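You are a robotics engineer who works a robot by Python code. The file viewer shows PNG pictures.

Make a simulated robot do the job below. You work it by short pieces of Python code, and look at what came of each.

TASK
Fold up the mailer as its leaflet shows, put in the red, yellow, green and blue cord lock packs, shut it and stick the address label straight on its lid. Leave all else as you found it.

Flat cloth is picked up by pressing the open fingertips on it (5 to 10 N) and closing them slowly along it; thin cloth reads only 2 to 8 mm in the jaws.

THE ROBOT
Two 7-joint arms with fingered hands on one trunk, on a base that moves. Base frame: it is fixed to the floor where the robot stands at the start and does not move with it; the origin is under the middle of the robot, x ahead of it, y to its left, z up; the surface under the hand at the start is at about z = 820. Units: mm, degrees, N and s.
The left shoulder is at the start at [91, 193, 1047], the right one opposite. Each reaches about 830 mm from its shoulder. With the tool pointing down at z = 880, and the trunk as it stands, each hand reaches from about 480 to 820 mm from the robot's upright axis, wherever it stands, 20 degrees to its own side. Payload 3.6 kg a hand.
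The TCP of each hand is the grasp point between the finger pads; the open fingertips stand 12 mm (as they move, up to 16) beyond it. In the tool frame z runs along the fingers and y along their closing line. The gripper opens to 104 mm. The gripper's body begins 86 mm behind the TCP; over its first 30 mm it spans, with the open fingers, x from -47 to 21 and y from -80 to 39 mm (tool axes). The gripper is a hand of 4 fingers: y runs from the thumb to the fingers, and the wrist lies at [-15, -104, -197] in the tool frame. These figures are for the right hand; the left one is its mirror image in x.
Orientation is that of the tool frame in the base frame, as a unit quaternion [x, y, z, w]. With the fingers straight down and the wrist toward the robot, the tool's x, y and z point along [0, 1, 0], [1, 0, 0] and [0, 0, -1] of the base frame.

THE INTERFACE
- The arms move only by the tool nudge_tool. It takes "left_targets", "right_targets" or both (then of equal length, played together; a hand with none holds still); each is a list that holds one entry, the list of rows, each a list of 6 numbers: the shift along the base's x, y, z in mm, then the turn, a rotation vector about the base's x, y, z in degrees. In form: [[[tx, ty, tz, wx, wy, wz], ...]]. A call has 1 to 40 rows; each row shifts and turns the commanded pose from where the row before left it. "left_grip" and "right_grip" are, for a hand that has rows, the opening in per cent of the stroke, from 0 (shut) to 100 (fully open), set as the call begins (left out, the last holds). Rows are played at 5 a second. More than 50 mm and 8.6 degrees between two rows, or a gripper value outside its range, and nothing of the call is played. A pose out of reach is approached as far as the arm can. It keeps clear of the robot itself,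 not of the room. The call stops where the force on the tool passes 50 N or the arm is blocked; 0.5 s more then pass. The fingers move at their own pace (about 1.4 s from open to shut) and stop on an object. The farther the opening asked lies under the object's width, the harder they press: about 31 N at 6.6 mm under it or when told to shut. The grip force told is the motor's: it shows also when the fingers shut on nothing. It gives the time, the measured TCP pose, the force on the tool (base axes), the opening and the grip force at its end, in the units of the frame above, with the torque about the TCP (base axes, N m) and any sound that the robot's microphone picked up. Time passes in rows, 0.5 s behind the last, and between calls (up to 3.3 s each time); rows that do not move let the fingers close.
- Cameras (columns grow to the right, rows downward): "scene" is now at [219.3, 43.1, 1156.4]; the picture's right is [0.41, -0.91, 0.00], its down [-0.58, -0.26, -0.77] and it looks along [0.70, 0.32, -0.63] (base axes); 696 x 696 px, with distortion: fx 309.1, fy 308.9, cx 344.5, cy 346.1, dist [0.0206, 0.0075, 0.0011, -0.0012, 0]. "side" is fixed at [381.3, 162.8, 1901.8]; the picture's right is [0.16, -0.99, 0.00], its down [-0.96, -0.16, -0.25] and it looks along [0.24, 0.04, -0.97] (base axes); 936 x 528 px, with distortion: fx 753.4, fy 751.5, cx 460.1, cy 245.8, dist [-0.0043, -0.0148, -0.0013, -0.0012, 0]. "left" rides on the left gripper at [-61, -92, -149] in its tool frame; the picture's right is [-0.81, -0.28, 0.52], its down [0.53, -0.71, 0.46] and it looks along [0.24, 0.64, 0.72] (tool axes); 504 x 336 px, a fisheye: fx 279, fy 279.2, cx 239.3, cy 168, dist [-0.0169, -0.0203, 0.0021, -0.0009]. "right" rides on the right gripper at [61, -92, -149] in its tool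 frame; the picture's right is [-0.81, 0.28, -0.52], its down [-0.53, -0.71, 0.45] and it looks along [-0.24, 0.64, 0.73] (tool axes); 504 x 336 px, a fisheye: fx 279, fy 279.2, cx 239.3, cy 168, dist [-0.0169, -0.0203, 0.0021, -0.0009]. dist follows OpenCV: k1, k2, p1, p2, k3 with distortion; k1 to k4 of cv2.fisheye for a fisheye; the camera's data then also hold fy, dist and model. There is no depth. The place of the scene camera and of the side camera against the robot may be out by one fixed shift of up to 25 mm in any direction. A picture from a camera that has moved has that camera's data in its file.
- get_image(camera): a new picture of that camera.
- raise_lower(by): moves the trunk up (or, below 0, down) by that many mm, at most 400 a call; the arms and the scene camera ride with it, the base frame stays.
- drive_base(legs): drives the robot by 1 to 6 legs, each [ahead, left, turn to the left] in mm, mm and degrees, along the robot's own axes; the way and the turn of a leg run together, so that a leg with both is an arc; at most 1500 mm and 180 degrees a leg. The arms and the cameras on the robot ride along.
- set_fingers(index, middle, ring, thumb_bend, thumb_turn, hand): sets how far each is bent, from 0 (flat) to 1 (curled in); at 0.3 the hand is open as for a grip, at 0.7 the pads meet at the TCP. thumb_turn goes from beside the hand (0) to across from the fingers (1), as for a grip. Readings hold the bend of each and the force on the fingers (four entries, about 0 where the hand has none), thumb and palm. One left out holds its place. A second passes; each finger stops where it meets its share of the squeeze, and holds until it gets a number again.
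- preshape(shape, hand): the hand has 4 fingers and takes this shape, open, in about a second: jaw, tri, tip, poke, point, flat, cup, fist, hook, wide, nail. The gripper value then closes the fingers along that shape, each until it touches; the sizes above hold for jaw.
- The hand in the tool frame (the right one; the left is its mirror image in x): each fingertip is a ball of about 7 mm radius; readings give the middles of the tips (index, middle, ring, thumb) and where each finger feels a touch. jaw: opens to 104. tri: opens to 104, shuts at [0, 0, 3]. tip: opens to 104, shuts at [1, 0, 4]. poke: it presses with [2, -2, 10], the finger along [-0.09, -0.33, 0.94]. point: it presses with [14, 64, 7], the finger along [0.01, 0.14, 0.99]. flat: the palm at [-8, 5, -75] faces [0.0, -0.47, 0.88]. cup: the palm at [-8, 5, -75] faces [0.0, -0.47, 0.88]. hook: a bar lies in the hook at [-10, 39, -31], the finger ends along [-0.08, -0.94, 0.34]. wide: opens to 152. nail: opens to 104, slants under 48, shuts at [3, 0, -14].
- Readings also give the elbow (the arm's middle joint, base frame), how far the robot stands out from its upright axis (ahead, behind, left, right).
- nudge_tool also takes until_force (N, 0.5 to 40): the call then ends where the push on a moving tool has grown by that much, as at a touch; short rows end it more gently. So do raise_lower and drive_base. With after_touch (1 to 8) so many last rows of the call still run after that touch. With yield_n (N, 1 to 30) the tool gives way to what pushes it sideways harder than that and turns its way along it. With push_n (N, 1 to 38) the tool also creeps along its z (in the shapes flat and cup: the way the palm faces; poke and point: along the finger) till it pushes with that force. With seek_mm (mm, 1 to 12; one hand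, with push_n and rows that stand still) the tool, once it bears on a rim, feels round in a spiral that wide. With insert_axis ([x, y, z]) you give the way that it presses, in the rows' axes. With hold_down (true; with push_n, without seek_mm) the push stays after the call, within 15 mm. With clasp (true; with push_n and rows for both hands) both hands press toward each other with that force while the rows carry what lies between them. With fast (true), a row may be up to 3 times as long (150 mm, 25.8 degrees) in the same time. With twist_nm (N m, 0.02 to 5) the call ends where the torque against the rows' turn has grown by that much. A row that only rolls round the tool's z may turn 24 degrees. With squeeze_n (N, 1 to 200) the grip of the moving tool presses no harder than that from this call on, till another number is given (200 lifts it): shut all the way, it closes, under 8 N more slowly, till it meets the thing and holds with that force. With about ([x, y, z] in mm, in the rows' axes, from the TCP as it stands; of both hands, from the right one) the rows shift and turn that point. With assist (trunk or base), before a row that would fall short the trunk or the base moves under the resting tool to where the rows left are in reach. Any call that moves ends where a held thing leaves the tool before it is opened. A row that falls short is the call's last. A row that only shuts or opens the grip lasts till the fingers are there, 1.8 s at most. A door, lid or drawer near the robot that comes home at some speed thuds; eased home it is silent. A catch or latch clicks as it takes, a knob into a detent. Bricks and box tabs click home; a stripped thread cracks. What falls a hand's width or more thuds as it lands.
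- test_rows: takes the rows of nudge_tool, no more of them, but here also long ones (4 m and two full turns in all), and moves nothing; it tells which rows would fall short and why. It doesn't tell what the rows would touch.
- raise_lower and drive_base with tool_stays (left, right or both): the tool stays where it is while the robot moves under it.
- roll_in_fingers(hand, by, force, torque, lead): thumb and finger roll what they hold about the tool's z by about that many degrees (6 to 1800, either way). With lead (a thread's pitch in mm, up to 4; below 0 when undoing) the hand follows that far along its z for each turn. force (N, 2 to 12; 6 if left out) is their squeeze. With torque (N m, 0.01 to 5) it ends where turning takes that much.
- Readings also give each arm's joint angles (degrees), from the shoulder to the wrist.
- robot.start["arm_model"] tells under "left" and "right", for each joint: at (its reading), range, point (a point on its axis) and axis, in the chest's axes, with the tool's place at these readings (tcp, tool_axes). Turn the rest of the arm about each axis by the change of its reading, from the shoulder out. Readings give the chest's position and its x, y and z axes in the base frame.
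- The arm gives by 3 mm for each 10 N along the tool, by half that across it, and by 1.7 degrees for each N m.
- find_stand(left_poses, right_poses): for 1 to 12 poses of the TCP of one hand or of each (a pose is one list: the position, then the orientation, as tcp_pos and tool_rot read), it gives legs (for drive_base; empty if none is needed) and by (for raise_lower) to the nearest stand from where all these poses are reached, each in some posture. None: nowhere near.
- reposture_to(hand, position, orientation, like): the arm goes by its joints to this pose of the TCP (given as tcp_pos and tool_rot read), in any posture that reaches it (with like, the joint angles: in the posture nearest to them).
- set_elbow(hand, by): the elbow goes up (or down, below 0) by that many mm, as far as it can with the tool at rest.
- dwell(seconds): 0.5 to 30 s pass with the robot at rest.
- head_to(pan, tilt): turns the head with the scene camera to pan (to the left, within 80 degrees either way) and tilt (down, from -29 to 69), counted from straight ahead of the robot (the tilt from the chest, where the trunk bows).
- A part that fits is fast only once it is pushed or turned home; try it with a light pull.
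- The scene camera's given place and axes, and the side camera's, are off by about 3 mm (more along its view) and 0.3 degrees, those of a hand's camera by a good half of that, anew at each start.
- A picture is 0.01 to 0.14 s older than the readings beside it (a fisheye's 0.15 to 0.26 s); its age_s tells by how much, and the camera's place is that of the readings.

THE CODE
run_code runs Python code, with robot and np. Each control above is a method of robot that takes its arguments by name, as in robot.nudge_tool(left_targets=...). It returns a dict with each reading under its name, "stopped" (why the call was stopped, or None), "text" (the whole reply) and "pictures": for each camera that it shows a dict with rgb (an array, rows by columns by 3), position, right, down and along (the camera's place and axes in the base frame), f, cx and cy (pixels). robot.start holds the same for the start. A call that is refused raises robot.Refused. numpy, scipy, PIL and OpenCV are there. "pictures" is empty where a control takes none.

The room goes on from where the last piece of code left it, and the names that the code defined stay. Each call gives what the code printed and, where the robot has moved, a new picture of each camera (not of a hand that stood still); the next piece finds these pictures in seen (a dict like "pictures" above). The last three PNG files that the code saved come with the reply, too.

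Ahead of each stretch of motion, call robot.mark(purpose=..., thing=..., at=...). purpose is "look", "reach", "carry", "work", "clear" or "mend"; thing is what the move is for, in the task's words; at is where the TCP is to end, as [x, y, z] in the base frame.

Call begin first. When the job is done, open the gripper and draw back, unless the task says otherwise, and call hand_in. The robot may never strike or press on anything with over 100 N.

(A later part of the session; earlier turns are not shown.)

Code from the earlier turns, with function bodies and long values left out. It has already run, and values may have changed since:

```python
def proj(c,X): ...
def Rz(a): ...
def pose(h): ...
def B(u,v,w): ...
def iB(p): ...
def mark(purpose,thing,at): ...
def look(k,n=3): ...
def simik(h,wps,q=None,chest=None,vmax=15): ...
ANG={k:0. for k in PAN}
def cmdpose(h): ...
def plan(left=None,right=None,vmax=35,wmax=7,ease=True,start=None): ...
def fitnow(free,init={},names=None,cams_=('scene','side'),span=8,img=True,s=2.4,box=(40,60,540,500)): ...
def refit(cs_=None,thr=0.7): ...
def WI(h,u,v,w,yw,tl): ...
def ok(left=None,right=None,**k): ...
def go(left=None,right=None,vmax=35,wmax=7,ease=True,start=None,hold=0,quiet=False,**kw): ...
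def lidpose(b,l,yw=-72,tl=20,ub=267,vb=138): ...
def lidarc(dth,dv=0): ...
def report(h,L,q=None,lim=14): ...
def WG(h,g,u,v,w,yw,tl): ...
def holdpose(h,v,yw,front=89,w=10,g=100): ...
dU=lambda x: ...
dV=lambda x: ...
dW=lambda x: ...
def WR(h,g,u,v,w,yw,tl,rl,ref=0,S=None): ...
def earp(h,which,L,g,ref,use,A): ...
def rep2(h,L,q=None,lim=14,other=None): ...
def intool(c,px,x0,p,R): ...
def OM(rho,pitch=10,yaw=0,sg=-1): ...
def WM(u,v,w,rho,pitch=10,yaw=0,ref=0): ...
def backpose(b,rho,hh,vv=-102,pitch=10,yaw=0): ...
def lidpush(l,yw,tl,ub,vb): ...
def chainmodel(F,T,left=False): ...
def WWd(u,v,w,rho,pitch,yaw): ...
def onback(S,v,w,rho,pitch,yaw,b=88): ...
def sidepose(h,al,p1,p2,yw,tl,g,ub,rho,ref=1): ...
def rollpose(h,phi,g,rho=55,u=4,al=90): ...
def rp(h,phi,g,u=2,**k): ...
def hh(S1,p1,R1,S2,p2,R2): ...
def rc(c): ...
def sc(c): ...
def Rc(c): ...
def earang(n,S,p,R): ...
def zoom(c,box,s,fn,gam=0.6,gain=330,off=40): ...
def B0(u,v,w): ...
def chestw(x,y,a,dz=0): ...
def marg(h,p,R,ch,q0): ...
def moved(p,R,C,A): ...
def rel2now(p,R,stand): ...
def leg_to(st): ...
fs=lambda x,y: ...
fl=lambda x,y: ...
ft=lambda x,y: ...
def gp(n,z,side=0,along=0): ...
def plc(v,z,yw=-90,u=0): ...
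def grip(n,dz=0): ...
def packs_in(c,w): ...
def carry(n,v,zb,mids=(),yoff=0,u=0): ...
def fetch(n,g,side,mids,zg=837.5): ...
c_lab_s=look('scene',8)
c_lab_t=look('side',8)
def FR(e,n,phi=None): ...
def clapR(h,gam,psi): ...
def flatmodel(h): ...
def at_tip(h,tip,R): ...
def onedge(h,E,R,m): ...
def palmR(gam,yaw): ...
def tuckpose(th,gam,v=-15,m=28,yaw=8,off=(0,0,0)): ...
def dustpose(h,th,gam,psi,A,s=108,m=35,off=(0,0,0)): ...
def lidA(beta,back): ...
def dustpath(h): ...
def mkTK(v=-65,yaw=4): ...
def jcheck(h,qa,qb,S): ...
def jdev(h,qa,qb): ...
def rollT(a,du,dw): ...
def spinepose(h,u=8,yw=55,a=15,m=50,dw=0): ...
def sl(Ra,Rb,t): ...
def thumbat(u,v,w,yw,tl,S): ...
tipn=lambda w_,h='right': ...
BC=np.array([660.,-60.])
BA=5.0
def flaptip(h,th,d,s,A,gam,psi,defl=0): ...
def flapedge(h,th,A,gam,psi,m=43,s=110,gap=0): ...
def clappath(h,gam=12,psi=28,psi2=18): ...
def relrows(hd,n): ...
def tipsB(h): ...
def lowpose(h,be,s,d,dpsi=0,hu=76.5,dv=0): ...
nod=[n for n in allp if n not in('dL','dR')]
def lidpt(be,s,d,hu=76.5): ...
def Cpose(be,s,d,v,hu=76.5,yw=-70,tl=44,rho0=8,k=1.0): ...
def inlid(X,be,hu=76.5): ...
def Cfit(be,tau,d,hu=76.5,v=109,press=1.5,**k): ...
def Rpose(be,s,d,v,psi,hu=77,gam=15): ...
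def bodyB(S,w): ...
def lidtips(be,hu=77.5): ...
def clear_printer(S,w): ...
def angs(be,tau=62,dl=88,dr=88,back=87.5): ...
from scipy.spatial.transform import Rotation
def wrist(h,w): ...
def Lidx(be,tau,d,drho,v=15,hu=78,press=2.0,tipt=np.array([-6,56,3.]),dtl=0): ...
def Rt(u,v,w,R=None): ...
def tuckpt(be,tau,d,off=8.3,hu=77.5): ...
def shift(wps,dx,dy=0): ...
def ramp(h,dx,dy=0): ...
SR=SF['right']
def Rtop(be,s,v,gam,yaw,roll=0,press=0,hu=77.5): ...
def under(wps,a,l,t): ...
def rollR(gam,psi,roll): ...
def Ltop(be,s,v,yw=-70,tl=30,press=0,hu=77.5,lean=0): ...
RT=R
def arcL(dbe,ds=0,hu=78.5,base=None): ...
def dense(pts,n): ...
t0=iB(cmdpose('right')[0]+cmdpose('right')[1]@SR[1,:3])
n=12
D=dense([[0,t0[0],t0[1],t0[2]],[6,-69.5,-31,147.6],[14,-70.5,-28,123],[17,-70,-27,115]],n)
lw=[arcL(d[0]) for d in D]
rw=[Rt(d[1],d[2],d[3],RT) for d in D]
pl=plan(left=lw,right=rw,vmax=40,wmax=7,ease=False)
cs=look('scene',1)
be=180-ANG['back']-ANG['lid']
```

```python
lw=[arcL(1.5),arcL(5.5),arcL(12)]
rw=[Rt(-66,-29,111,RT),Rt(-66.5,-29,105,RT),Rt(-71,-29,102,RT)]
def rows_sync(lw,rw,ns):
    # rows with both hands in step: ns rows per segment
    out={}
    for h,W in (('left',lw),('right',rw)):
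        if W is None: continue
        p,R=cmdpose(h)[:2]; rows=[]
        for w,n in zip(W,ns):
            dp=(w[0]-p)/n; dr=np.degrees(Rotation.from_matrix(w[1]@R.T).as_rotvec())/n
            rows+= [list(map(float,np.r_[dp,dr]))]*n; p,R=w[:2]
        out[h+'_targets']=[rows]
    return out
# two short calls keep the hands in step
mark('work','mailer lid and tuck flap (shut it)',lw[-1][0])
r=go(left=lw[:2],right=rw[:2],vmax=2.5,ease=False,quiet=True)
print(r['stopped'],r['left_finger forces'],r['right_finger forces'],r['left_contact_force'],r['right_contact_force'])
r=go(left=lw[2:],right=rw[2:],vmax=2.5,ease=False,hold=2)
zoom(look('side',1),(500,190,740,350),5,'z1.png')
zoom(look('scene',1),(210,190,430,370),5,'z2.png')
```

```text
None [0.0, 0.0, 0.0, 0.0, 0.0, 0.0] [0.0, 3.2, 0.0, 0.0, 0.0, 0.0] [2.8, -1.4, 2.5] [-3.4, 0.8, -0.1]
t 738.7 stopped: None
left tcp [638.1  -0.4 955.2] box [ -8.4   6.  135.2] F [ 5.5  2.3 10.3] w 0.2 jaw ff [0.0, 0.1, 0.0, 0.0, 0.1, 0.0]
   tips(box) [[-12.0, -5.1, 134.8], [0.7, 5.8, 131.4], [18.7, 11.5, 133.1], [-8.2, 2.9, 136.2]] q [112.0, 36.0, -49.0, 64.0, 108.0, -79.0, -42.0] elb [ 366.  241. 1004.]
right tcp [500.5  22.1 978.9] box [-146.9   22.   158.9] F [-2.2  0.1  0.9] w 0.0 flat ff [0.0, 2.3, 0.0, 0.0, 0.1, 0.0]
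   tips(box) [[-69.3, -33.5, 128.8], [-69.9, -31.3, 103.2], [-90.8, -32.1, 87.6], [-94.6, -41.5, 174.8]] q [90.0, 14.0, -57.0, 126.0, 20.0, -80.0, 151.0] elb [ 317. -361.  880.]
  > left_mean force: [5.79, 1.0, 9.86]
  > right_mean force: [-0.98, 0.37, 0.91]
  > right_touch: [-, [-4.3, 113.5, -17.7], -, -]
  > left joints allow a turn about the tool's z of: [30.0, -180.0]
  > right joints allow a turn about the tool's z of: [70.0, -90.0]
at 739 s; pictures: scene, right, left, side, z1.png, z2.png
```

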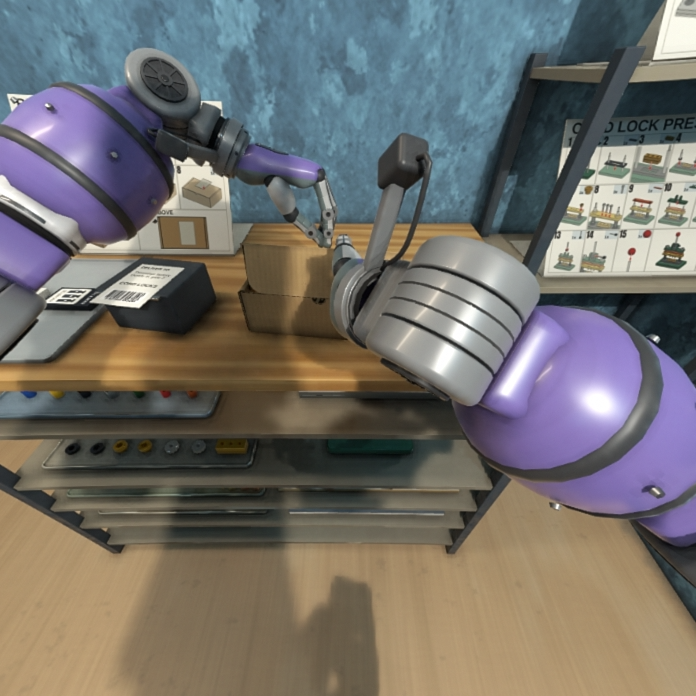

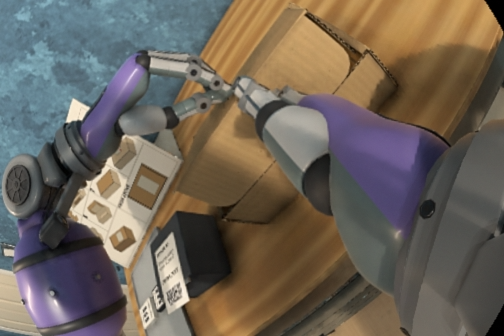

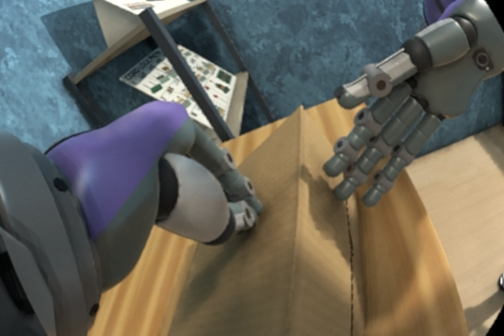

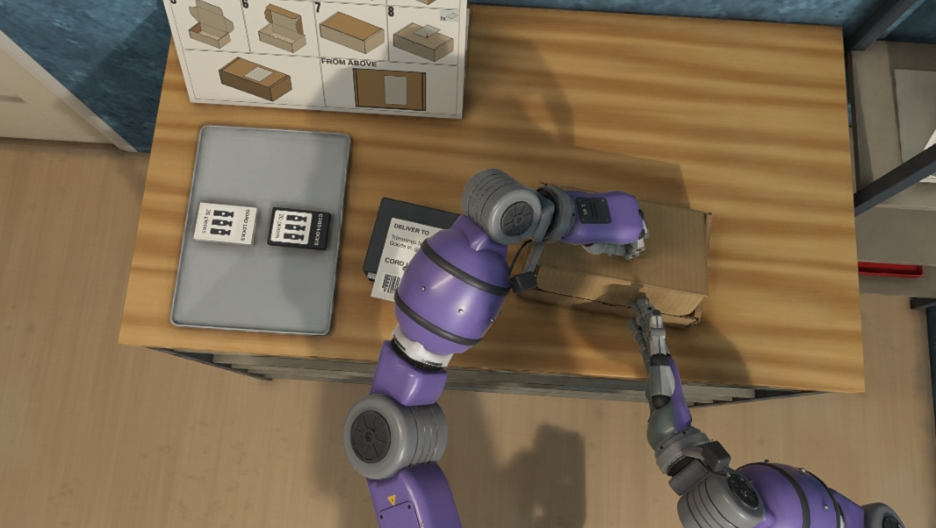

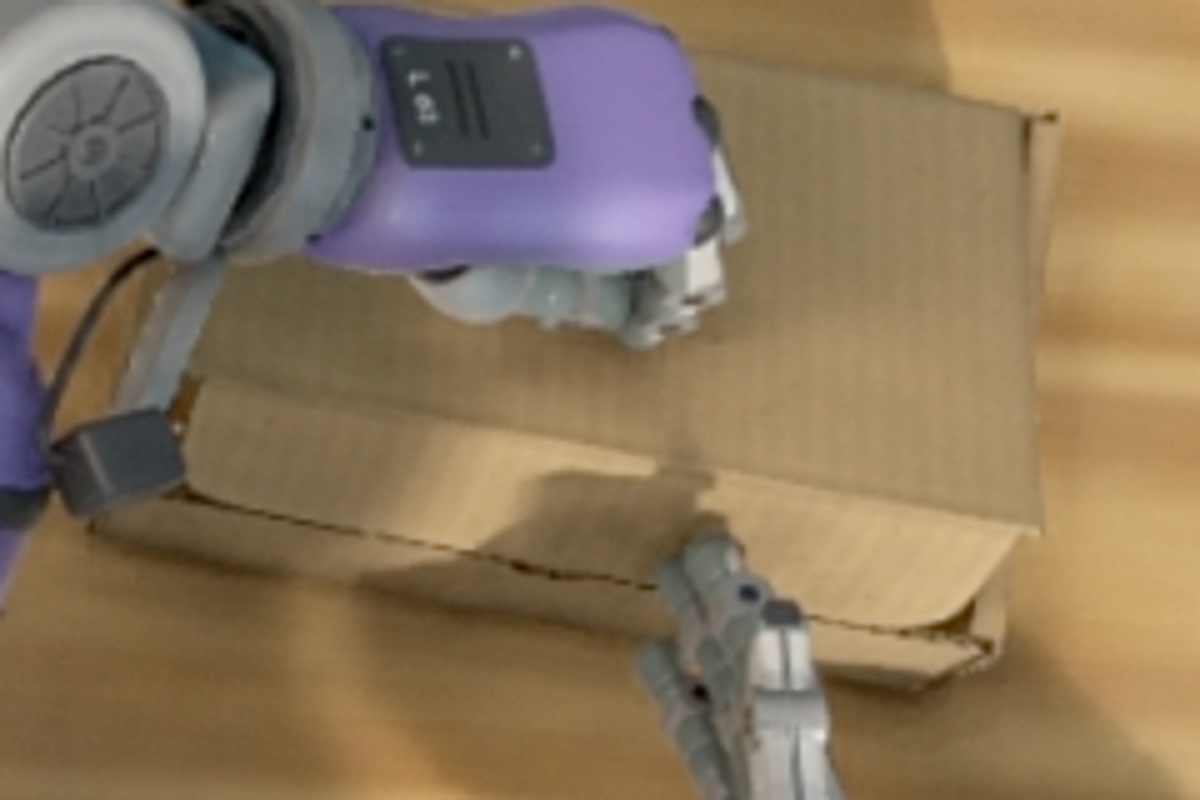

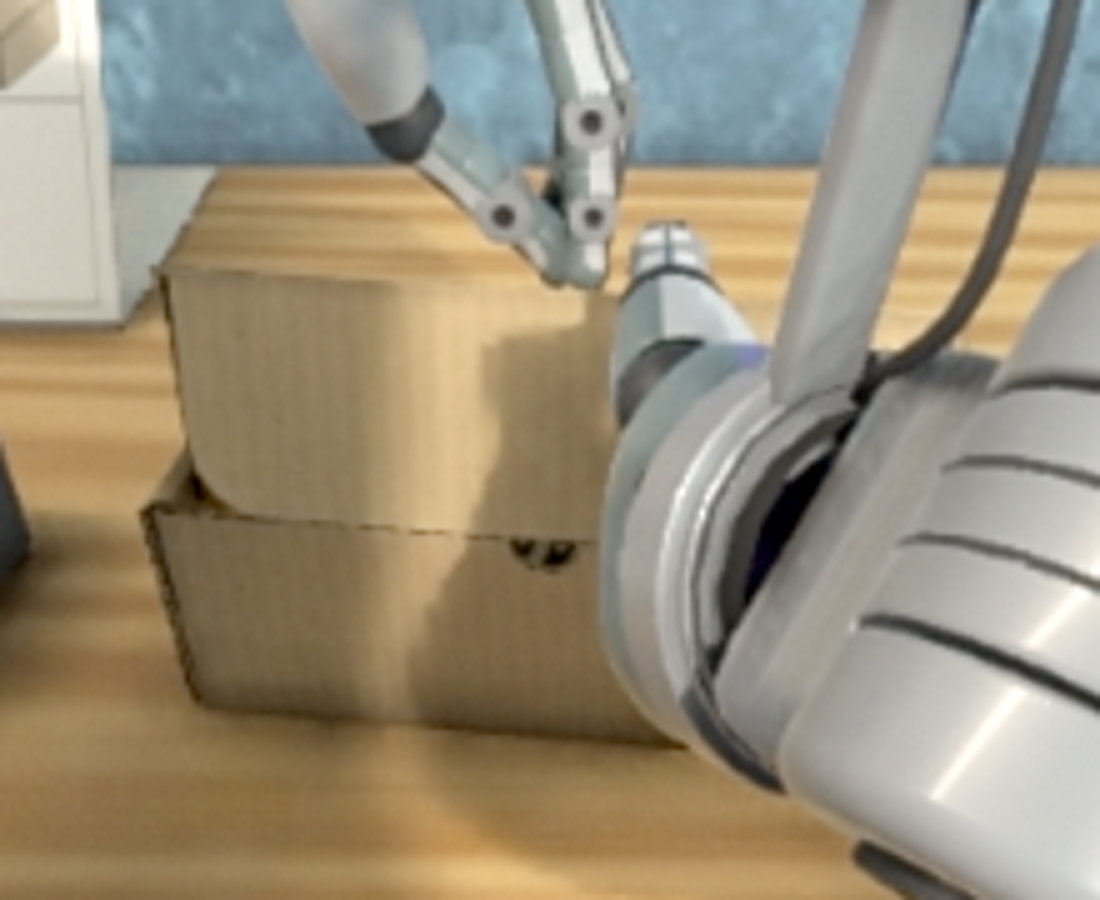

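```python
print(iB(cmdpose('left')[0]),iB(pose('left')[0]))
mark('mend','mailer tuck flap (off the rim, into the box)',Rt(-63,-29,100,RT)[0])
r=go(right=[Rt(-63,-29,100,RT)],vmax=2,ease=False,hold=2)
print(r['left_mean force'] if 'left_mean force' in r else None, r['left_contact_force'], iB(pose('left')[0]))
zoom(look('side',1),(500,190,740,350),5,'z1.png')
zoom(look('scene',1),(210,190,430,370),5,'z2.png')
```

```text
[ -9.3   5.4 132.3] [ -8.4   6.  135.2]
t 740.4 stopped: None
right tcp [509.3  21.9 973.6] box [-138.1   22.2  153.6] F [-2.7 -0.9  0.8] w 0.0 flat ff [0.0, 3.2, 0.1, 0.1, 0.1, 0.0]
   tips(box) [[-60.1, -32.4, 123.0], [-60.2, -35.2, 94.3], [-81.8, -31.1, 81.8], [-85.0, -40.8, 169.0]] q [89.0, 15.0, -57.0, 124.0, 20.0, -78.0, 150.0] elb [ 321. -363.  880.]
  > left_mean force: [4.37, 0.66, 4.71]
  > right_mean force: [-6.66, -0.78, 1.97]
  > right_touch: [-, [-9.5, 118.4, -24.3], -, -]
  > right joints allow a turn about the tool's z of: [70.0, -90.0]
[4.37, 0.66, 4.71] [2.3, -1.1, 2.8] [ -9.4   6.5 129.3]
at 740 s; pictures: scene, right, left, side, z1.png, z2.png
```

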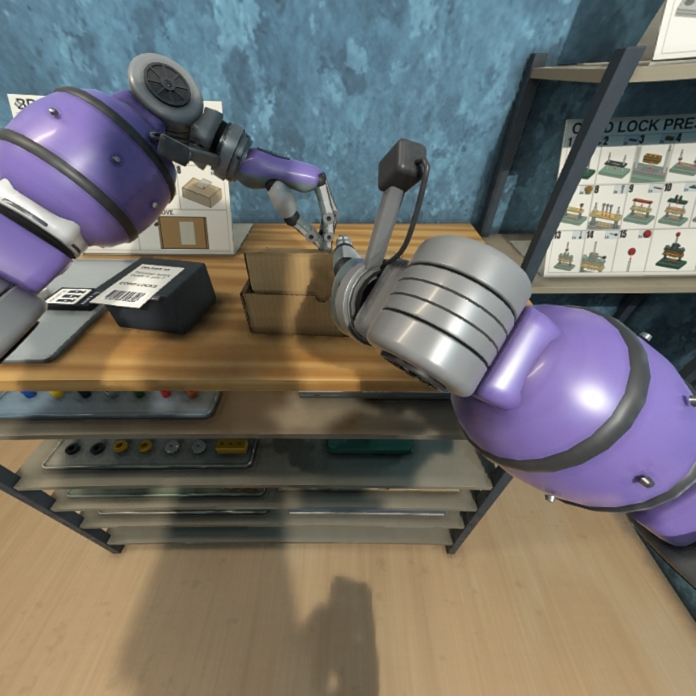

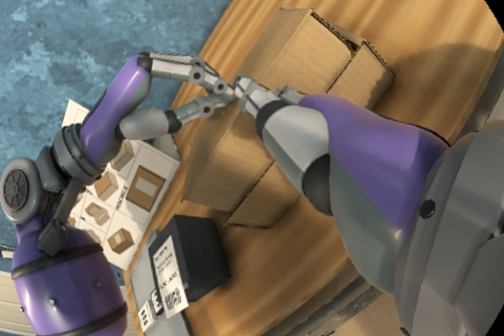

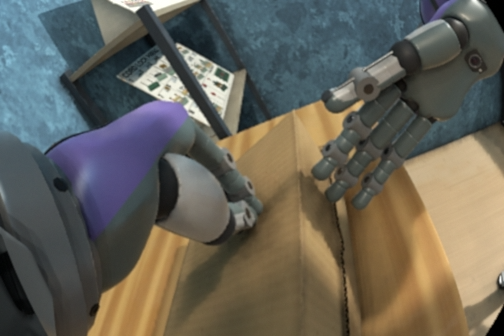

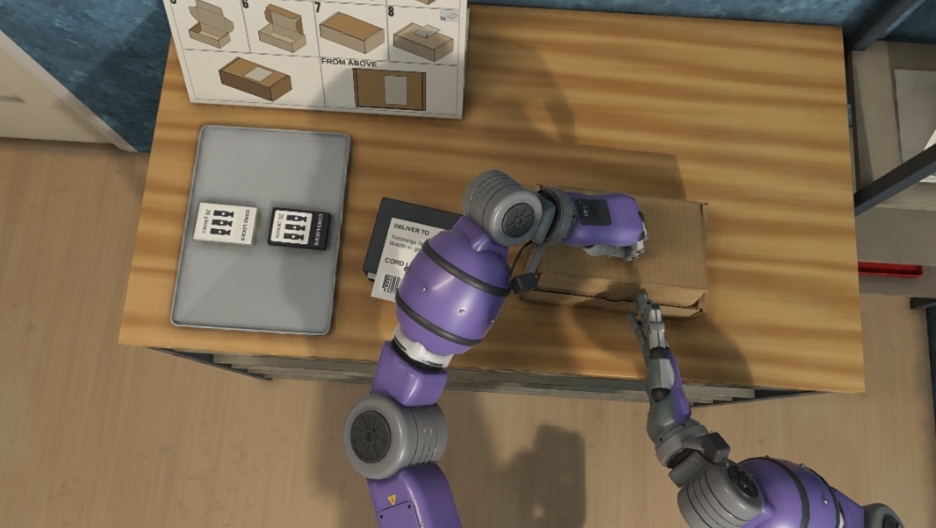

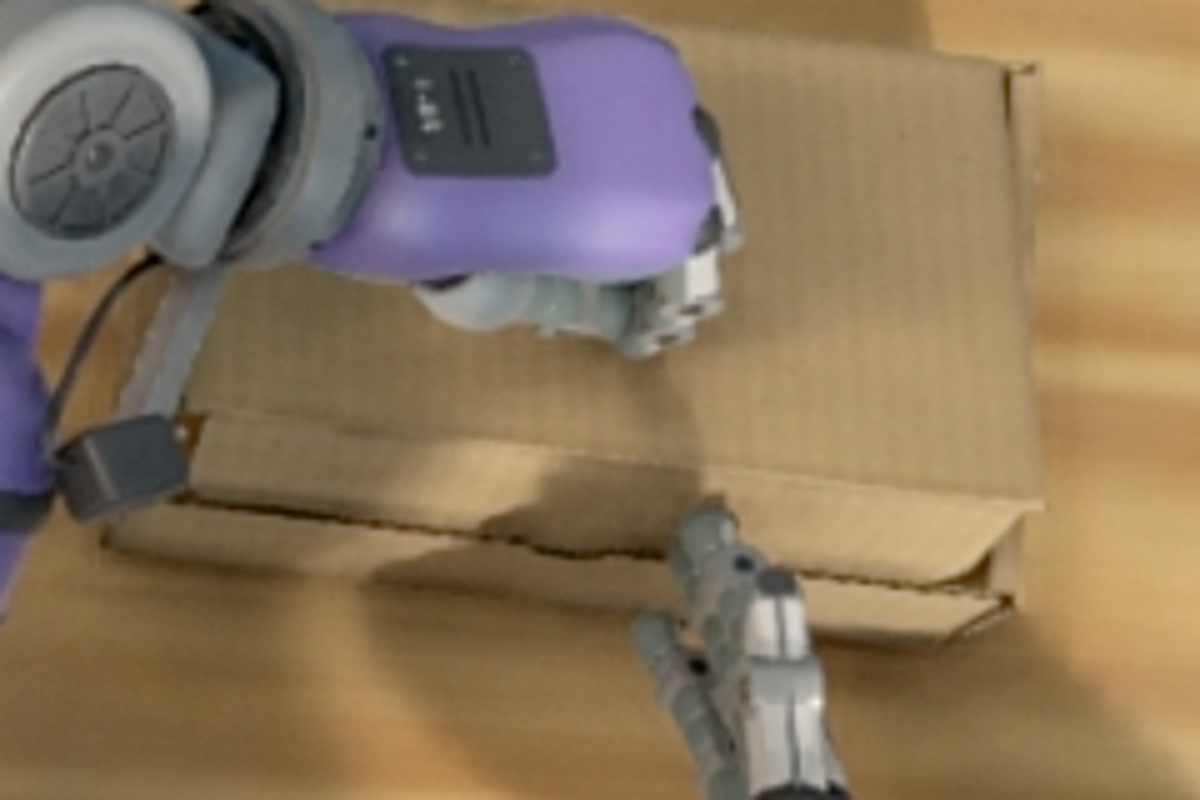

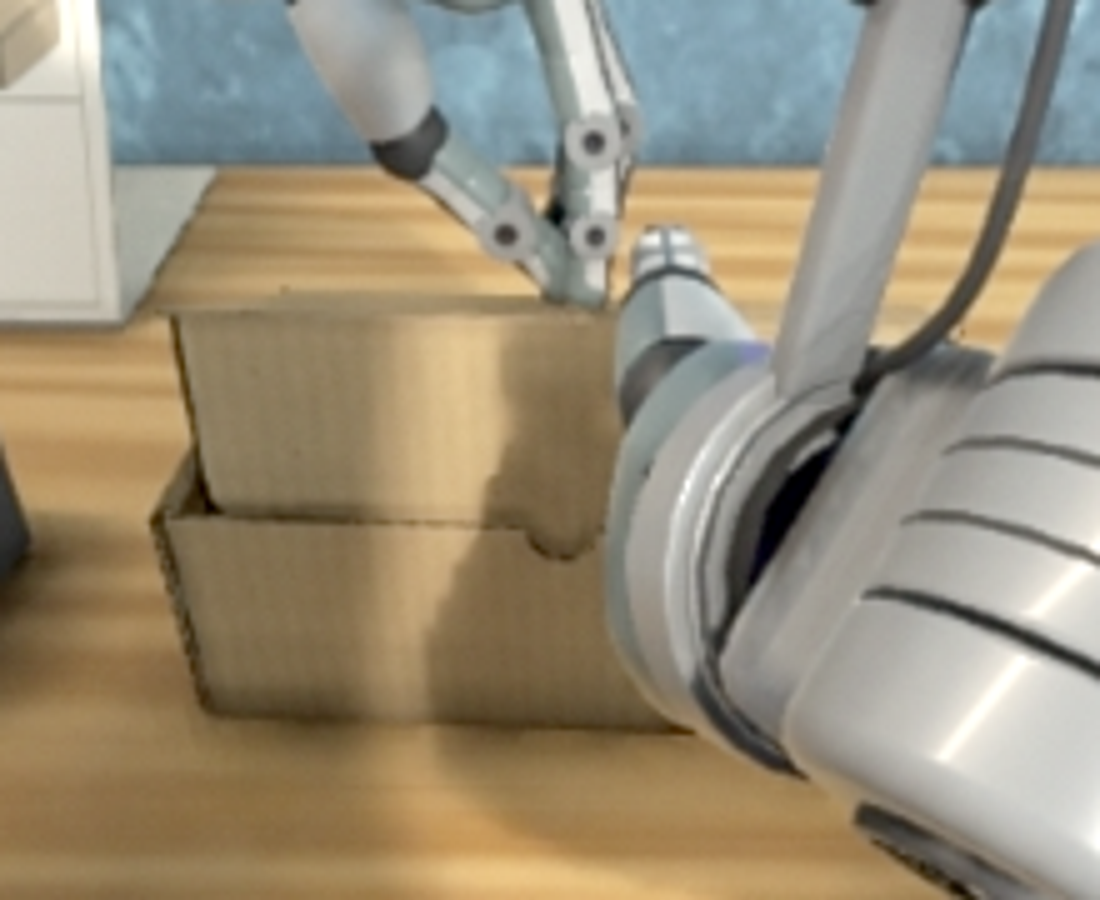

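```python
_=fitnow(['du','dv','yaw','lid','tuck','front'],init={'lid':69,'tuck':106,'yaw':4,'du':6,'front':90},names=nod,img=True,box=(200,150,460,400),s=4,span=8)
be=180-ANG['back']-ANG['lid']; print(BC,BA,be,ANG['front']); 
print(tipsB('left'),tipsB('right'))
```

```text
{'du': 8.2, 'dv': -0.0, 'yaw': 4.8, 'lid': 68.4, 'tuck': 106.9, 'front': 97.1} 0.986
[654.4  -7.2] 2.0508593392572667 23.884602761587544 97.10400361345468
[[-21.6  -2.8 128.8]
 [ -8.    6.9 125.5]
 [ 10.5  11.  127.2]
 [-17.2   3.9 130.5]] [[-70.7 -26.6 123. ]
 [-71.1 -29.4  94.3]
 [-92.2 -23.5  81.8]
 [-96.2 -32.9 169. ]]
at 740 s; pictures: a.png, b.png
```

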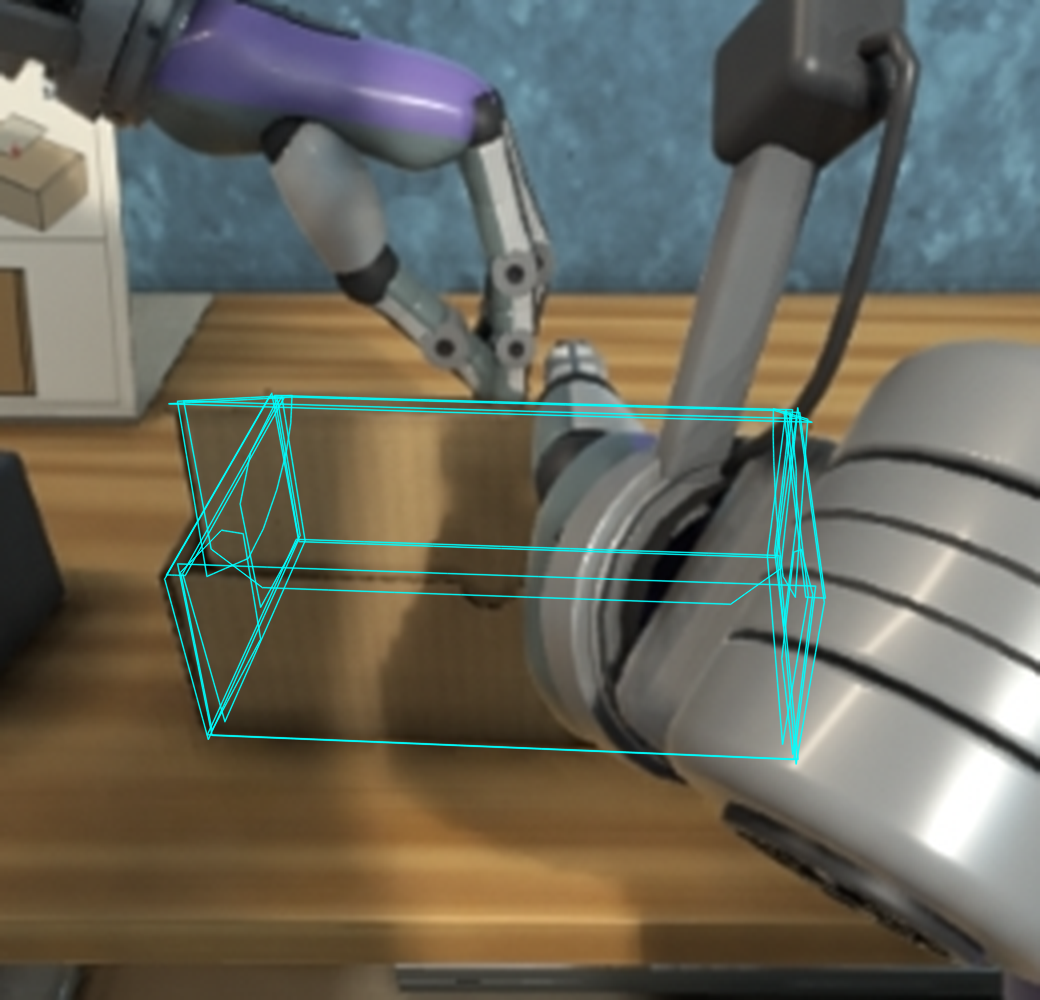

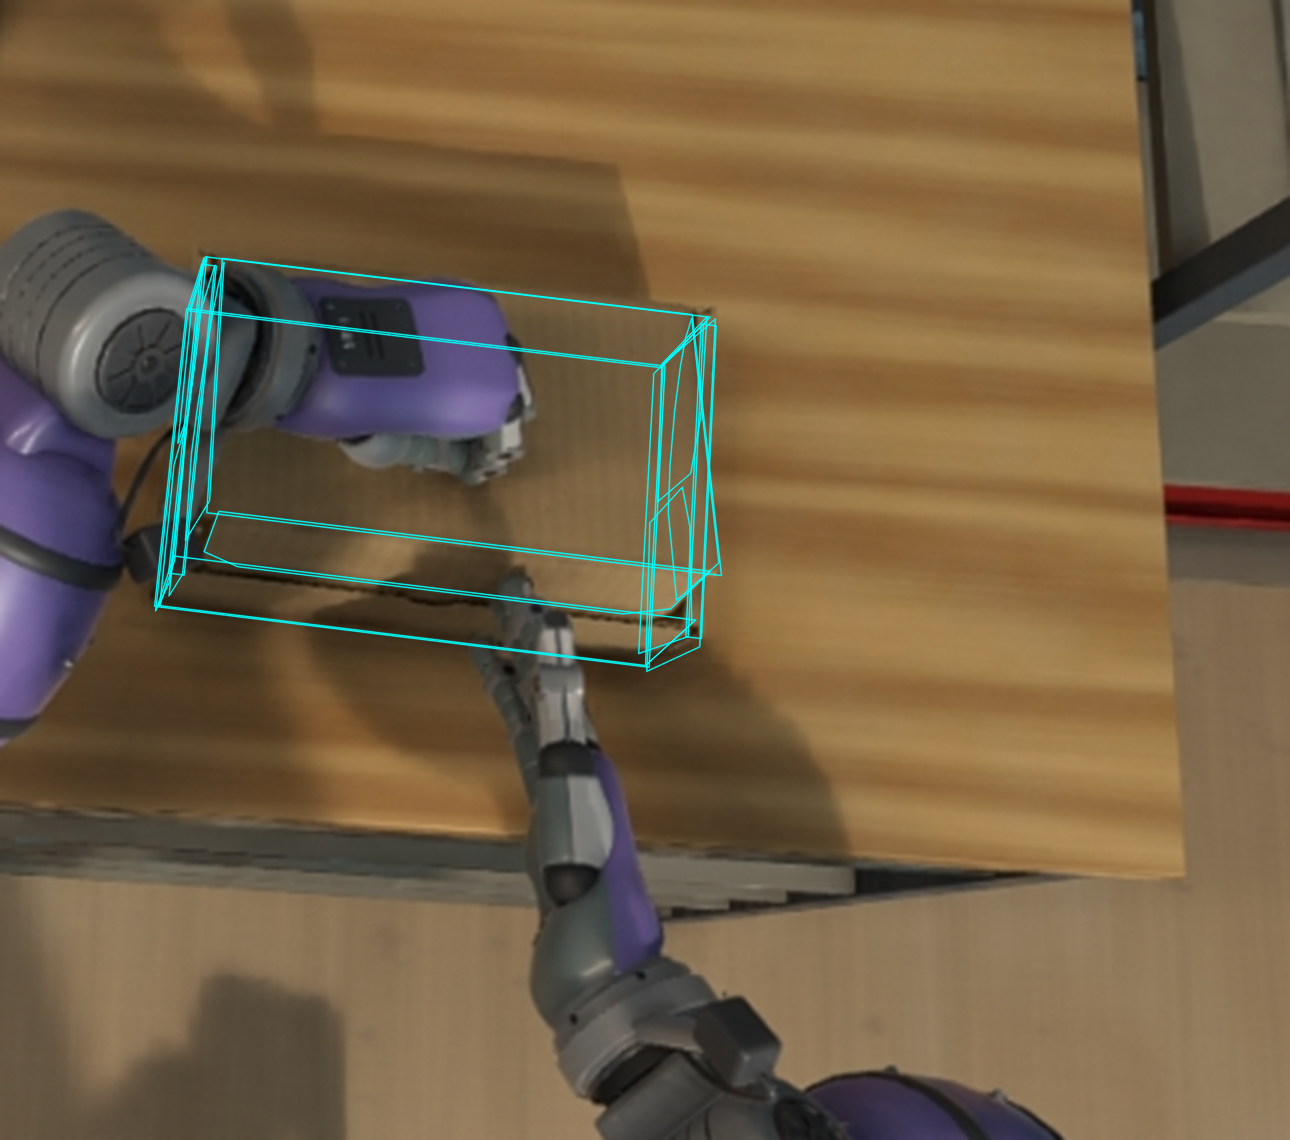

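```python
ANG['front']=92
pR,RR=cmdpose('right')[:2]
lw=[arcL(7),arcL(14),arcL(20.5)]
rw=[(pR+Rz(BA)@np.array([-24,-4,8.]),RR),(pR+Rz(BA)@np.array([-28,-25,35.]),RR)]
print([iB(w[0]) for w in lw],simik('right',rw))
mark('work','mailer lid (press it shut)',lw[-1][0])
r=go(left=[w+(4,) for w in lw],right=[w+(6,) for w in rw],vmax=6,ease=False,until_force=14,hold=2)
print(r['text'][:200])
zoom(look('side',1),(500,190,740,350),5,'z1.png')
zoom(look('scene',1),(210,190,430,370),5,'z2.png')
```

```text
[array([-22.7,   7.7, 115.7]), array([-26.2,   7.7, 102.9]), array([-28. ,   7.7,  90.8])] (array([ 77.,   3., -39., 132.,  19., -92., 131.]), np.float64(0.0), array([ 290., -306.,  829.]))
t 743.6 stopped: None
left tcp [626.5   0.  913.3] box [-27.6   8.2  93.3] F [ 0.9 -0.2  3.1] w 0.2 jaw ff [0.0, 0.0, 0.1, 0.0, 0.1, 0.1]
   tips(box) [[-32.2, -2.6, 92.8], [-18.5, 7.2, 89.4], [-0.1, 11.4, 91.1], [-27.8, 4.2, 94.5]] q [106.0, 38.0, -49.0, 69.0, 107.0, -75.0, -42.0] elb [354. 250. 983.]
right tcp [ 480.1   -4.7 1010.7] box [-174.1    8.8  190.7] F [ 0.8  1.2 -0.4] w 0.0 flat ff [0.0, 0.0, 0.0, 0.0, 0.0, 0.1]
   tips(box) [[-100.3, -51.7, 160.4], [-101.4, -49.3, 135.0], [-121.6, -48.7, 119.2], [-126.1, -58.2, 206.3]] q [91.0, 17.0, -52.0, 133.0, 26.0, -85.0, 151.0] elb [ 324. -376.  892.]
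  > left_mean force: [0.15, 0.61, 3.53]
  > right_mean force: [-0.36, -0.4, 0.31]
  > left joints allow a turn about the tool's z of: [40.0, -190.0]
  > right joints allow a turn about the tool's z of: [60.0, -360.0]
time_s: 743.6
left_tcp_pos: [626.5, 0.0, 913.3]
left_tool_rot: [0.974, 0.157, -0.041, 0.156]
left_contact_force: [0.9, -0.2, 3.1]
left_mean force: [0.15, 0.61, 3.53]
left_ft_torque: [0.0, -0.03, -0.03
at 744 s; pictures: scene, right, left, side, z1.png, z2.png
```

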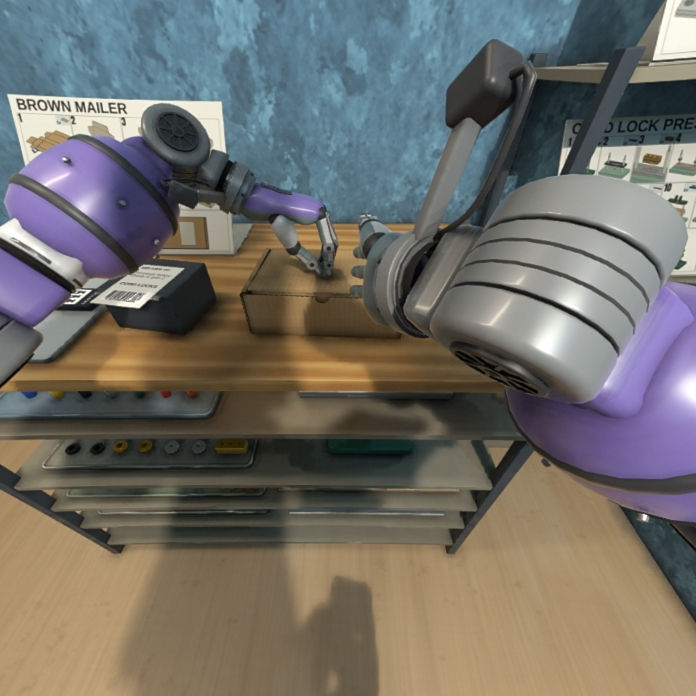

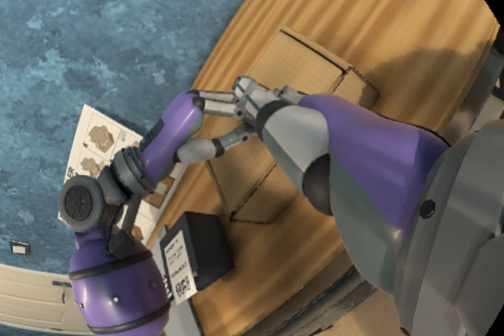

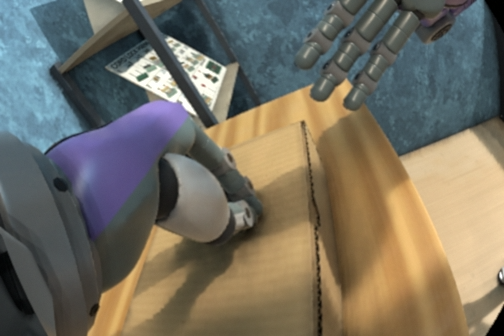

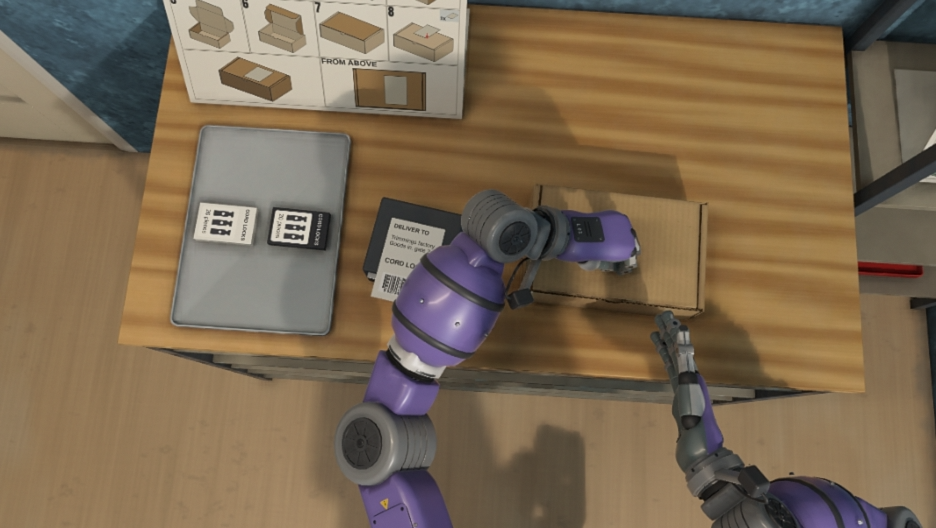

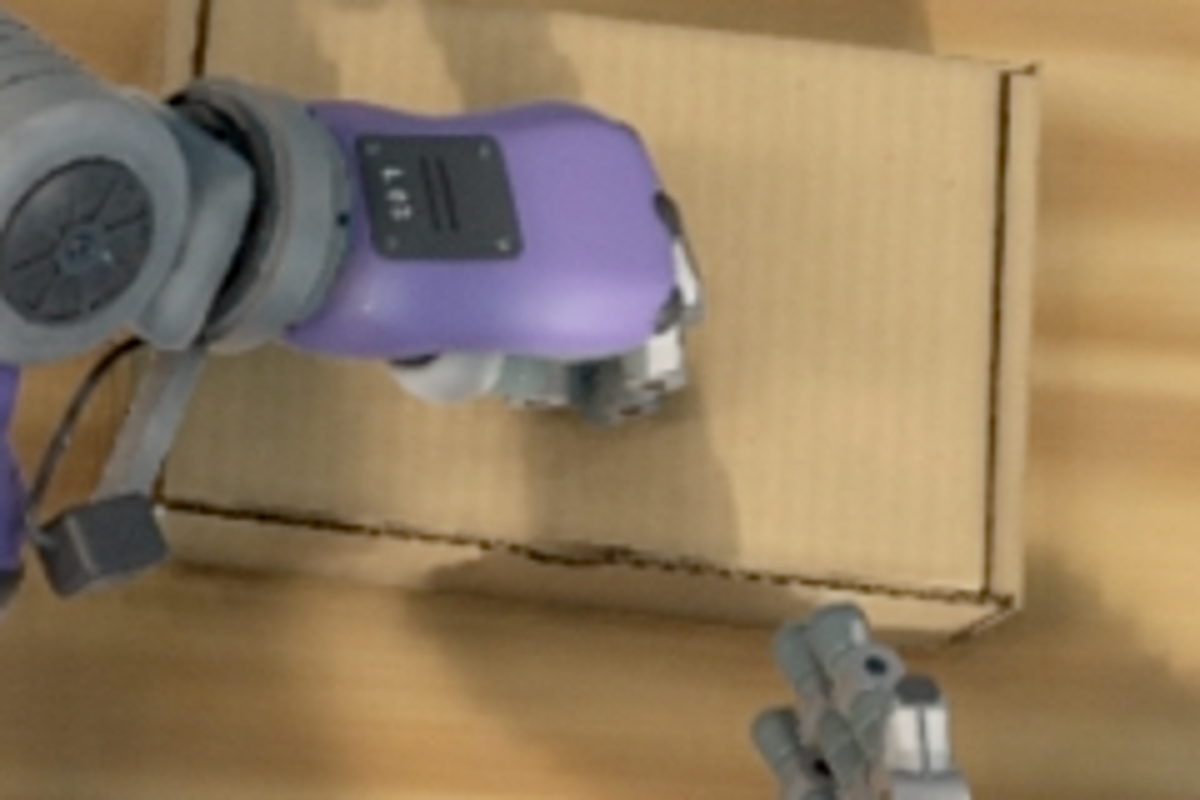

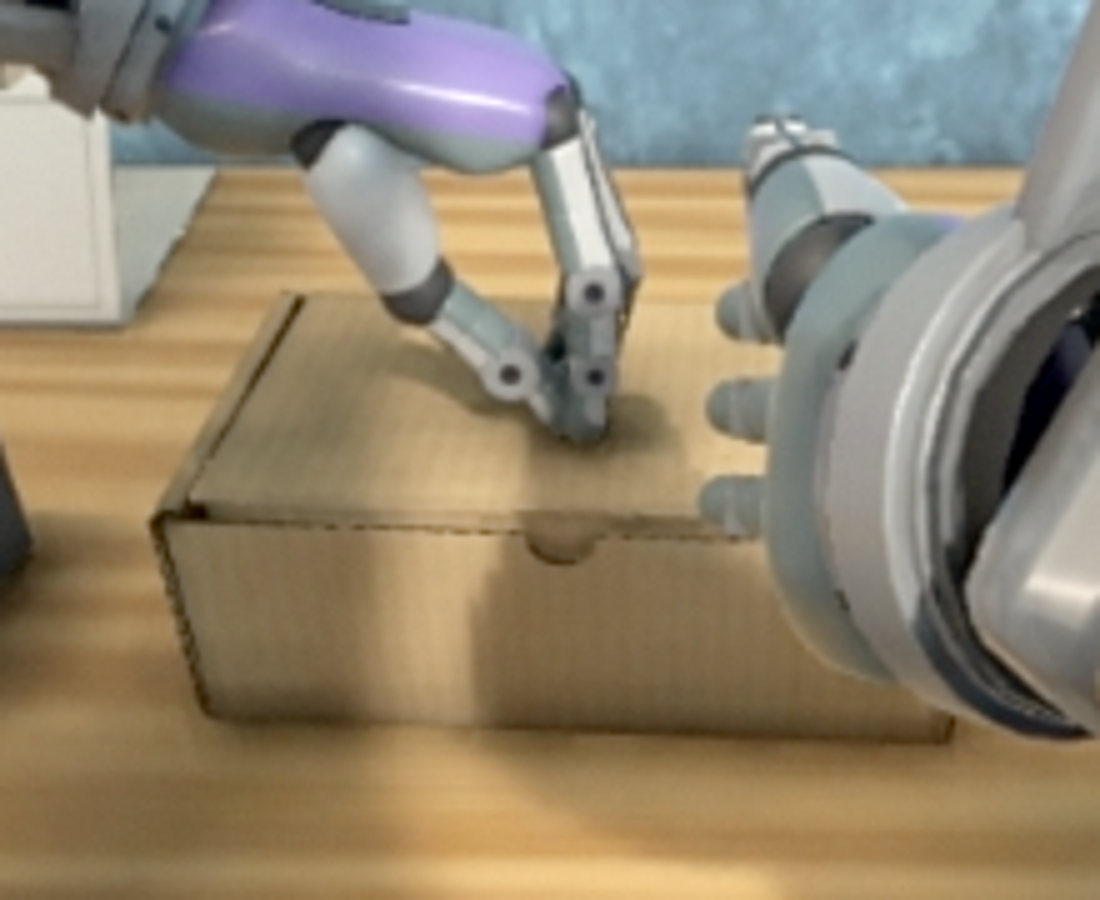

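```python
pL,RL=cmdpose('left')[:2]
w=(pL+np.array([-0.5,0,-10.]),RL)
mark('work','mailer lid (press it home)',w[0])
r=go(left=[w],vmax=1.3,ease=False,until_force=9,hold=2)
print([l for l in r['text'].split('\n') if 'sound' in l.lower() or 'hear' in l.lower() or 'click' in l.lower()])
zoom(look('scene',2),(220,230,420,360),6,'z2.png')
```

```text
t 745.8 stopped: None
left tcp [625.3  -0.2 906.2] box [-28.8   8.1  86.2] F [-0.1  0.6  6.8] w 0.2 jaw ff [0.0, 0.0, 0.0, 0.0, 0.0, 0.0]
   tips(box) [[-33.4, -2.7, 85.7], [-19.7, 7.0, 82.4], [-1.3, 11.2, 84.2], [-29.0, 4.0, 87.4]] q [105.0, 38.0, -49.0, 70.0, 107.0, -74.0, -43.0] elb [350. 255. 976.]
  > left_mean force: [0.44, 0.23, 7.11]
  > right_mean force: [0.58, -0.19, -0.17]
  > left joints allow a turn about the tool's z of: [40.0, -190.0]
[]
at 746 s; pictures: scene, left, side, z2.png
```

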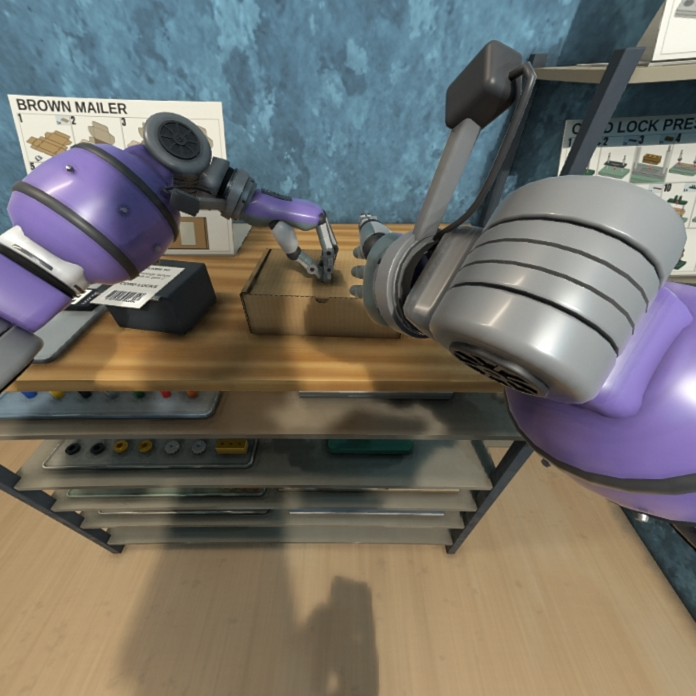

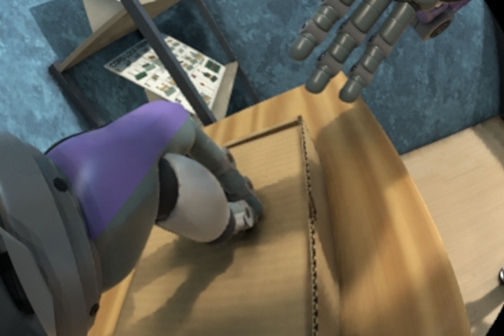

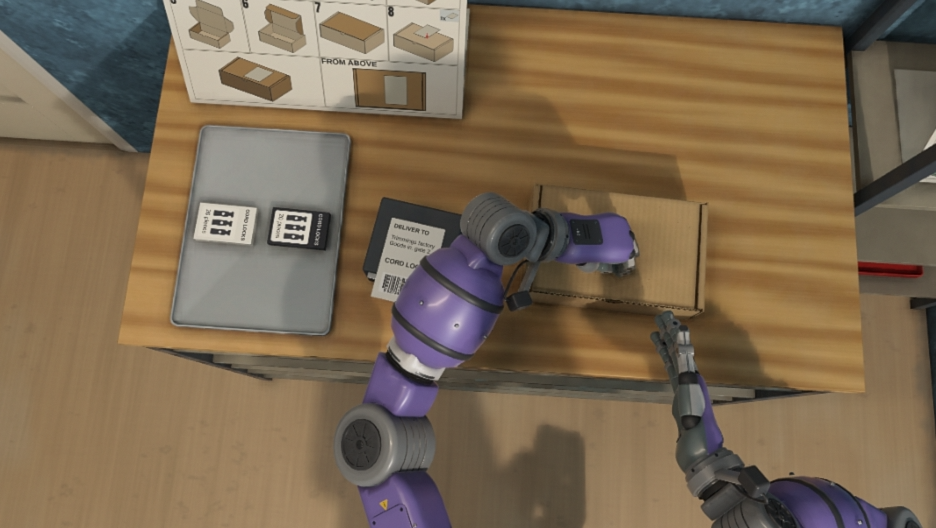

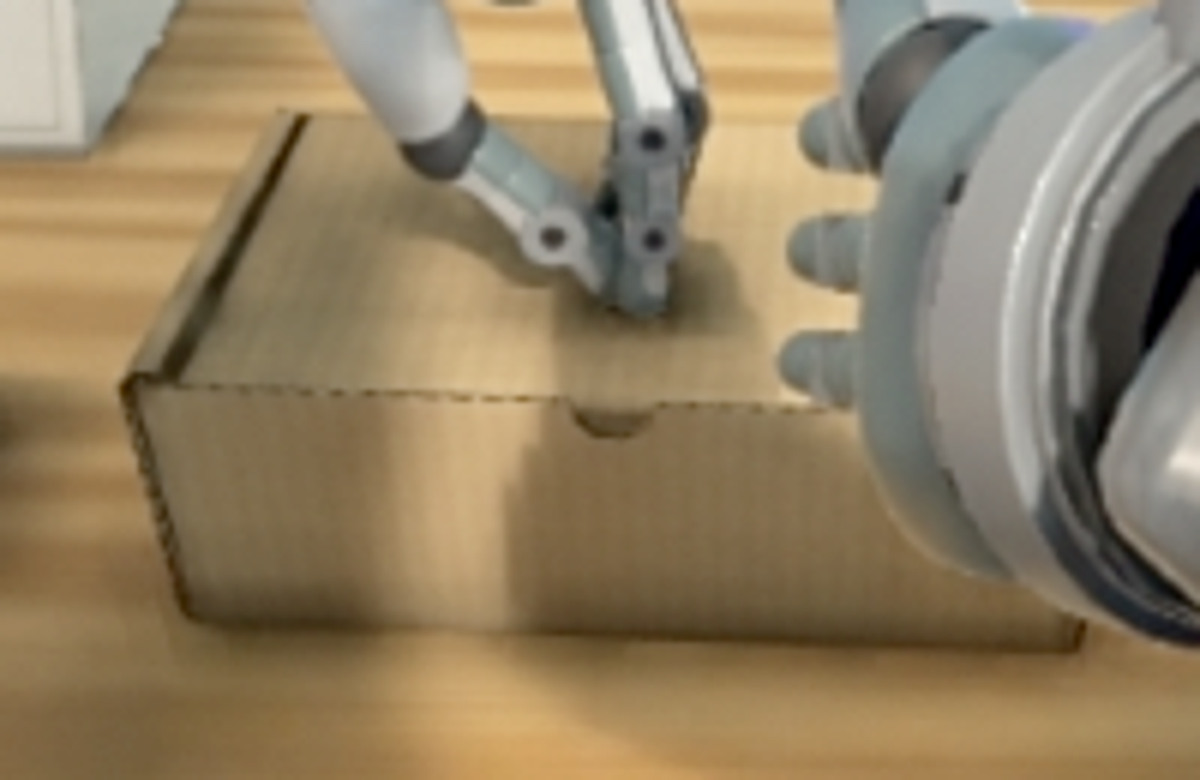

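```python
for nm in ['c_lab_s','c_lab_t','c_leaf','c_leaf2','c_leaf_s']:
    c_=globals()[nm]; print(nm,c_['position'],c_['rgb'].shape)
LC=np.array([[535.5,315.9,894.5],[530.3,239.1,894],[644.2,231,896],[649.2,307.2,897]])
def zoomat(c_,X,half,s,fn):
    uv=np.array(proj(c_,np.array([X])))[0] if np.ndim(proj(c_,np.array([X])))>1 else proj(c_,np.array([X]))
    x,y=int(uv[0]),int(uv[1]); H,W=c_['rgb'].shape[:2]
    zoom(c_,(max(0,x-half),max(0,y-half),min(W,x+half),min(H,y+half)),s,fn)
zoomat(c_lab_s,LC.mean(0)-[0,0,20],75,7,'z1.png')
zoomat(c_lab_t,LC.mean(0),75,7,'z2.png')
zoomat(look('scene',3),LC.mean(0)-[0,0,20],70,7,'z3.png')
```

```text
c_lab_s [ 346.3  111.7 1143.2] (696, 696, 3)
c_lab_t [ 372.3  169.6 1898.3] (528, 936, 3)
c_leaf [628.2 372.1 988.1] (336, 504, 3)
c_leaf2 [612.6 588.9 985.8] (336, 504, 3)
c_leaf_s [ 347.   111.8 1140.5] (696, 696, 3)
at 746 s; pictures: z1.png, z2.png, z3.png
```

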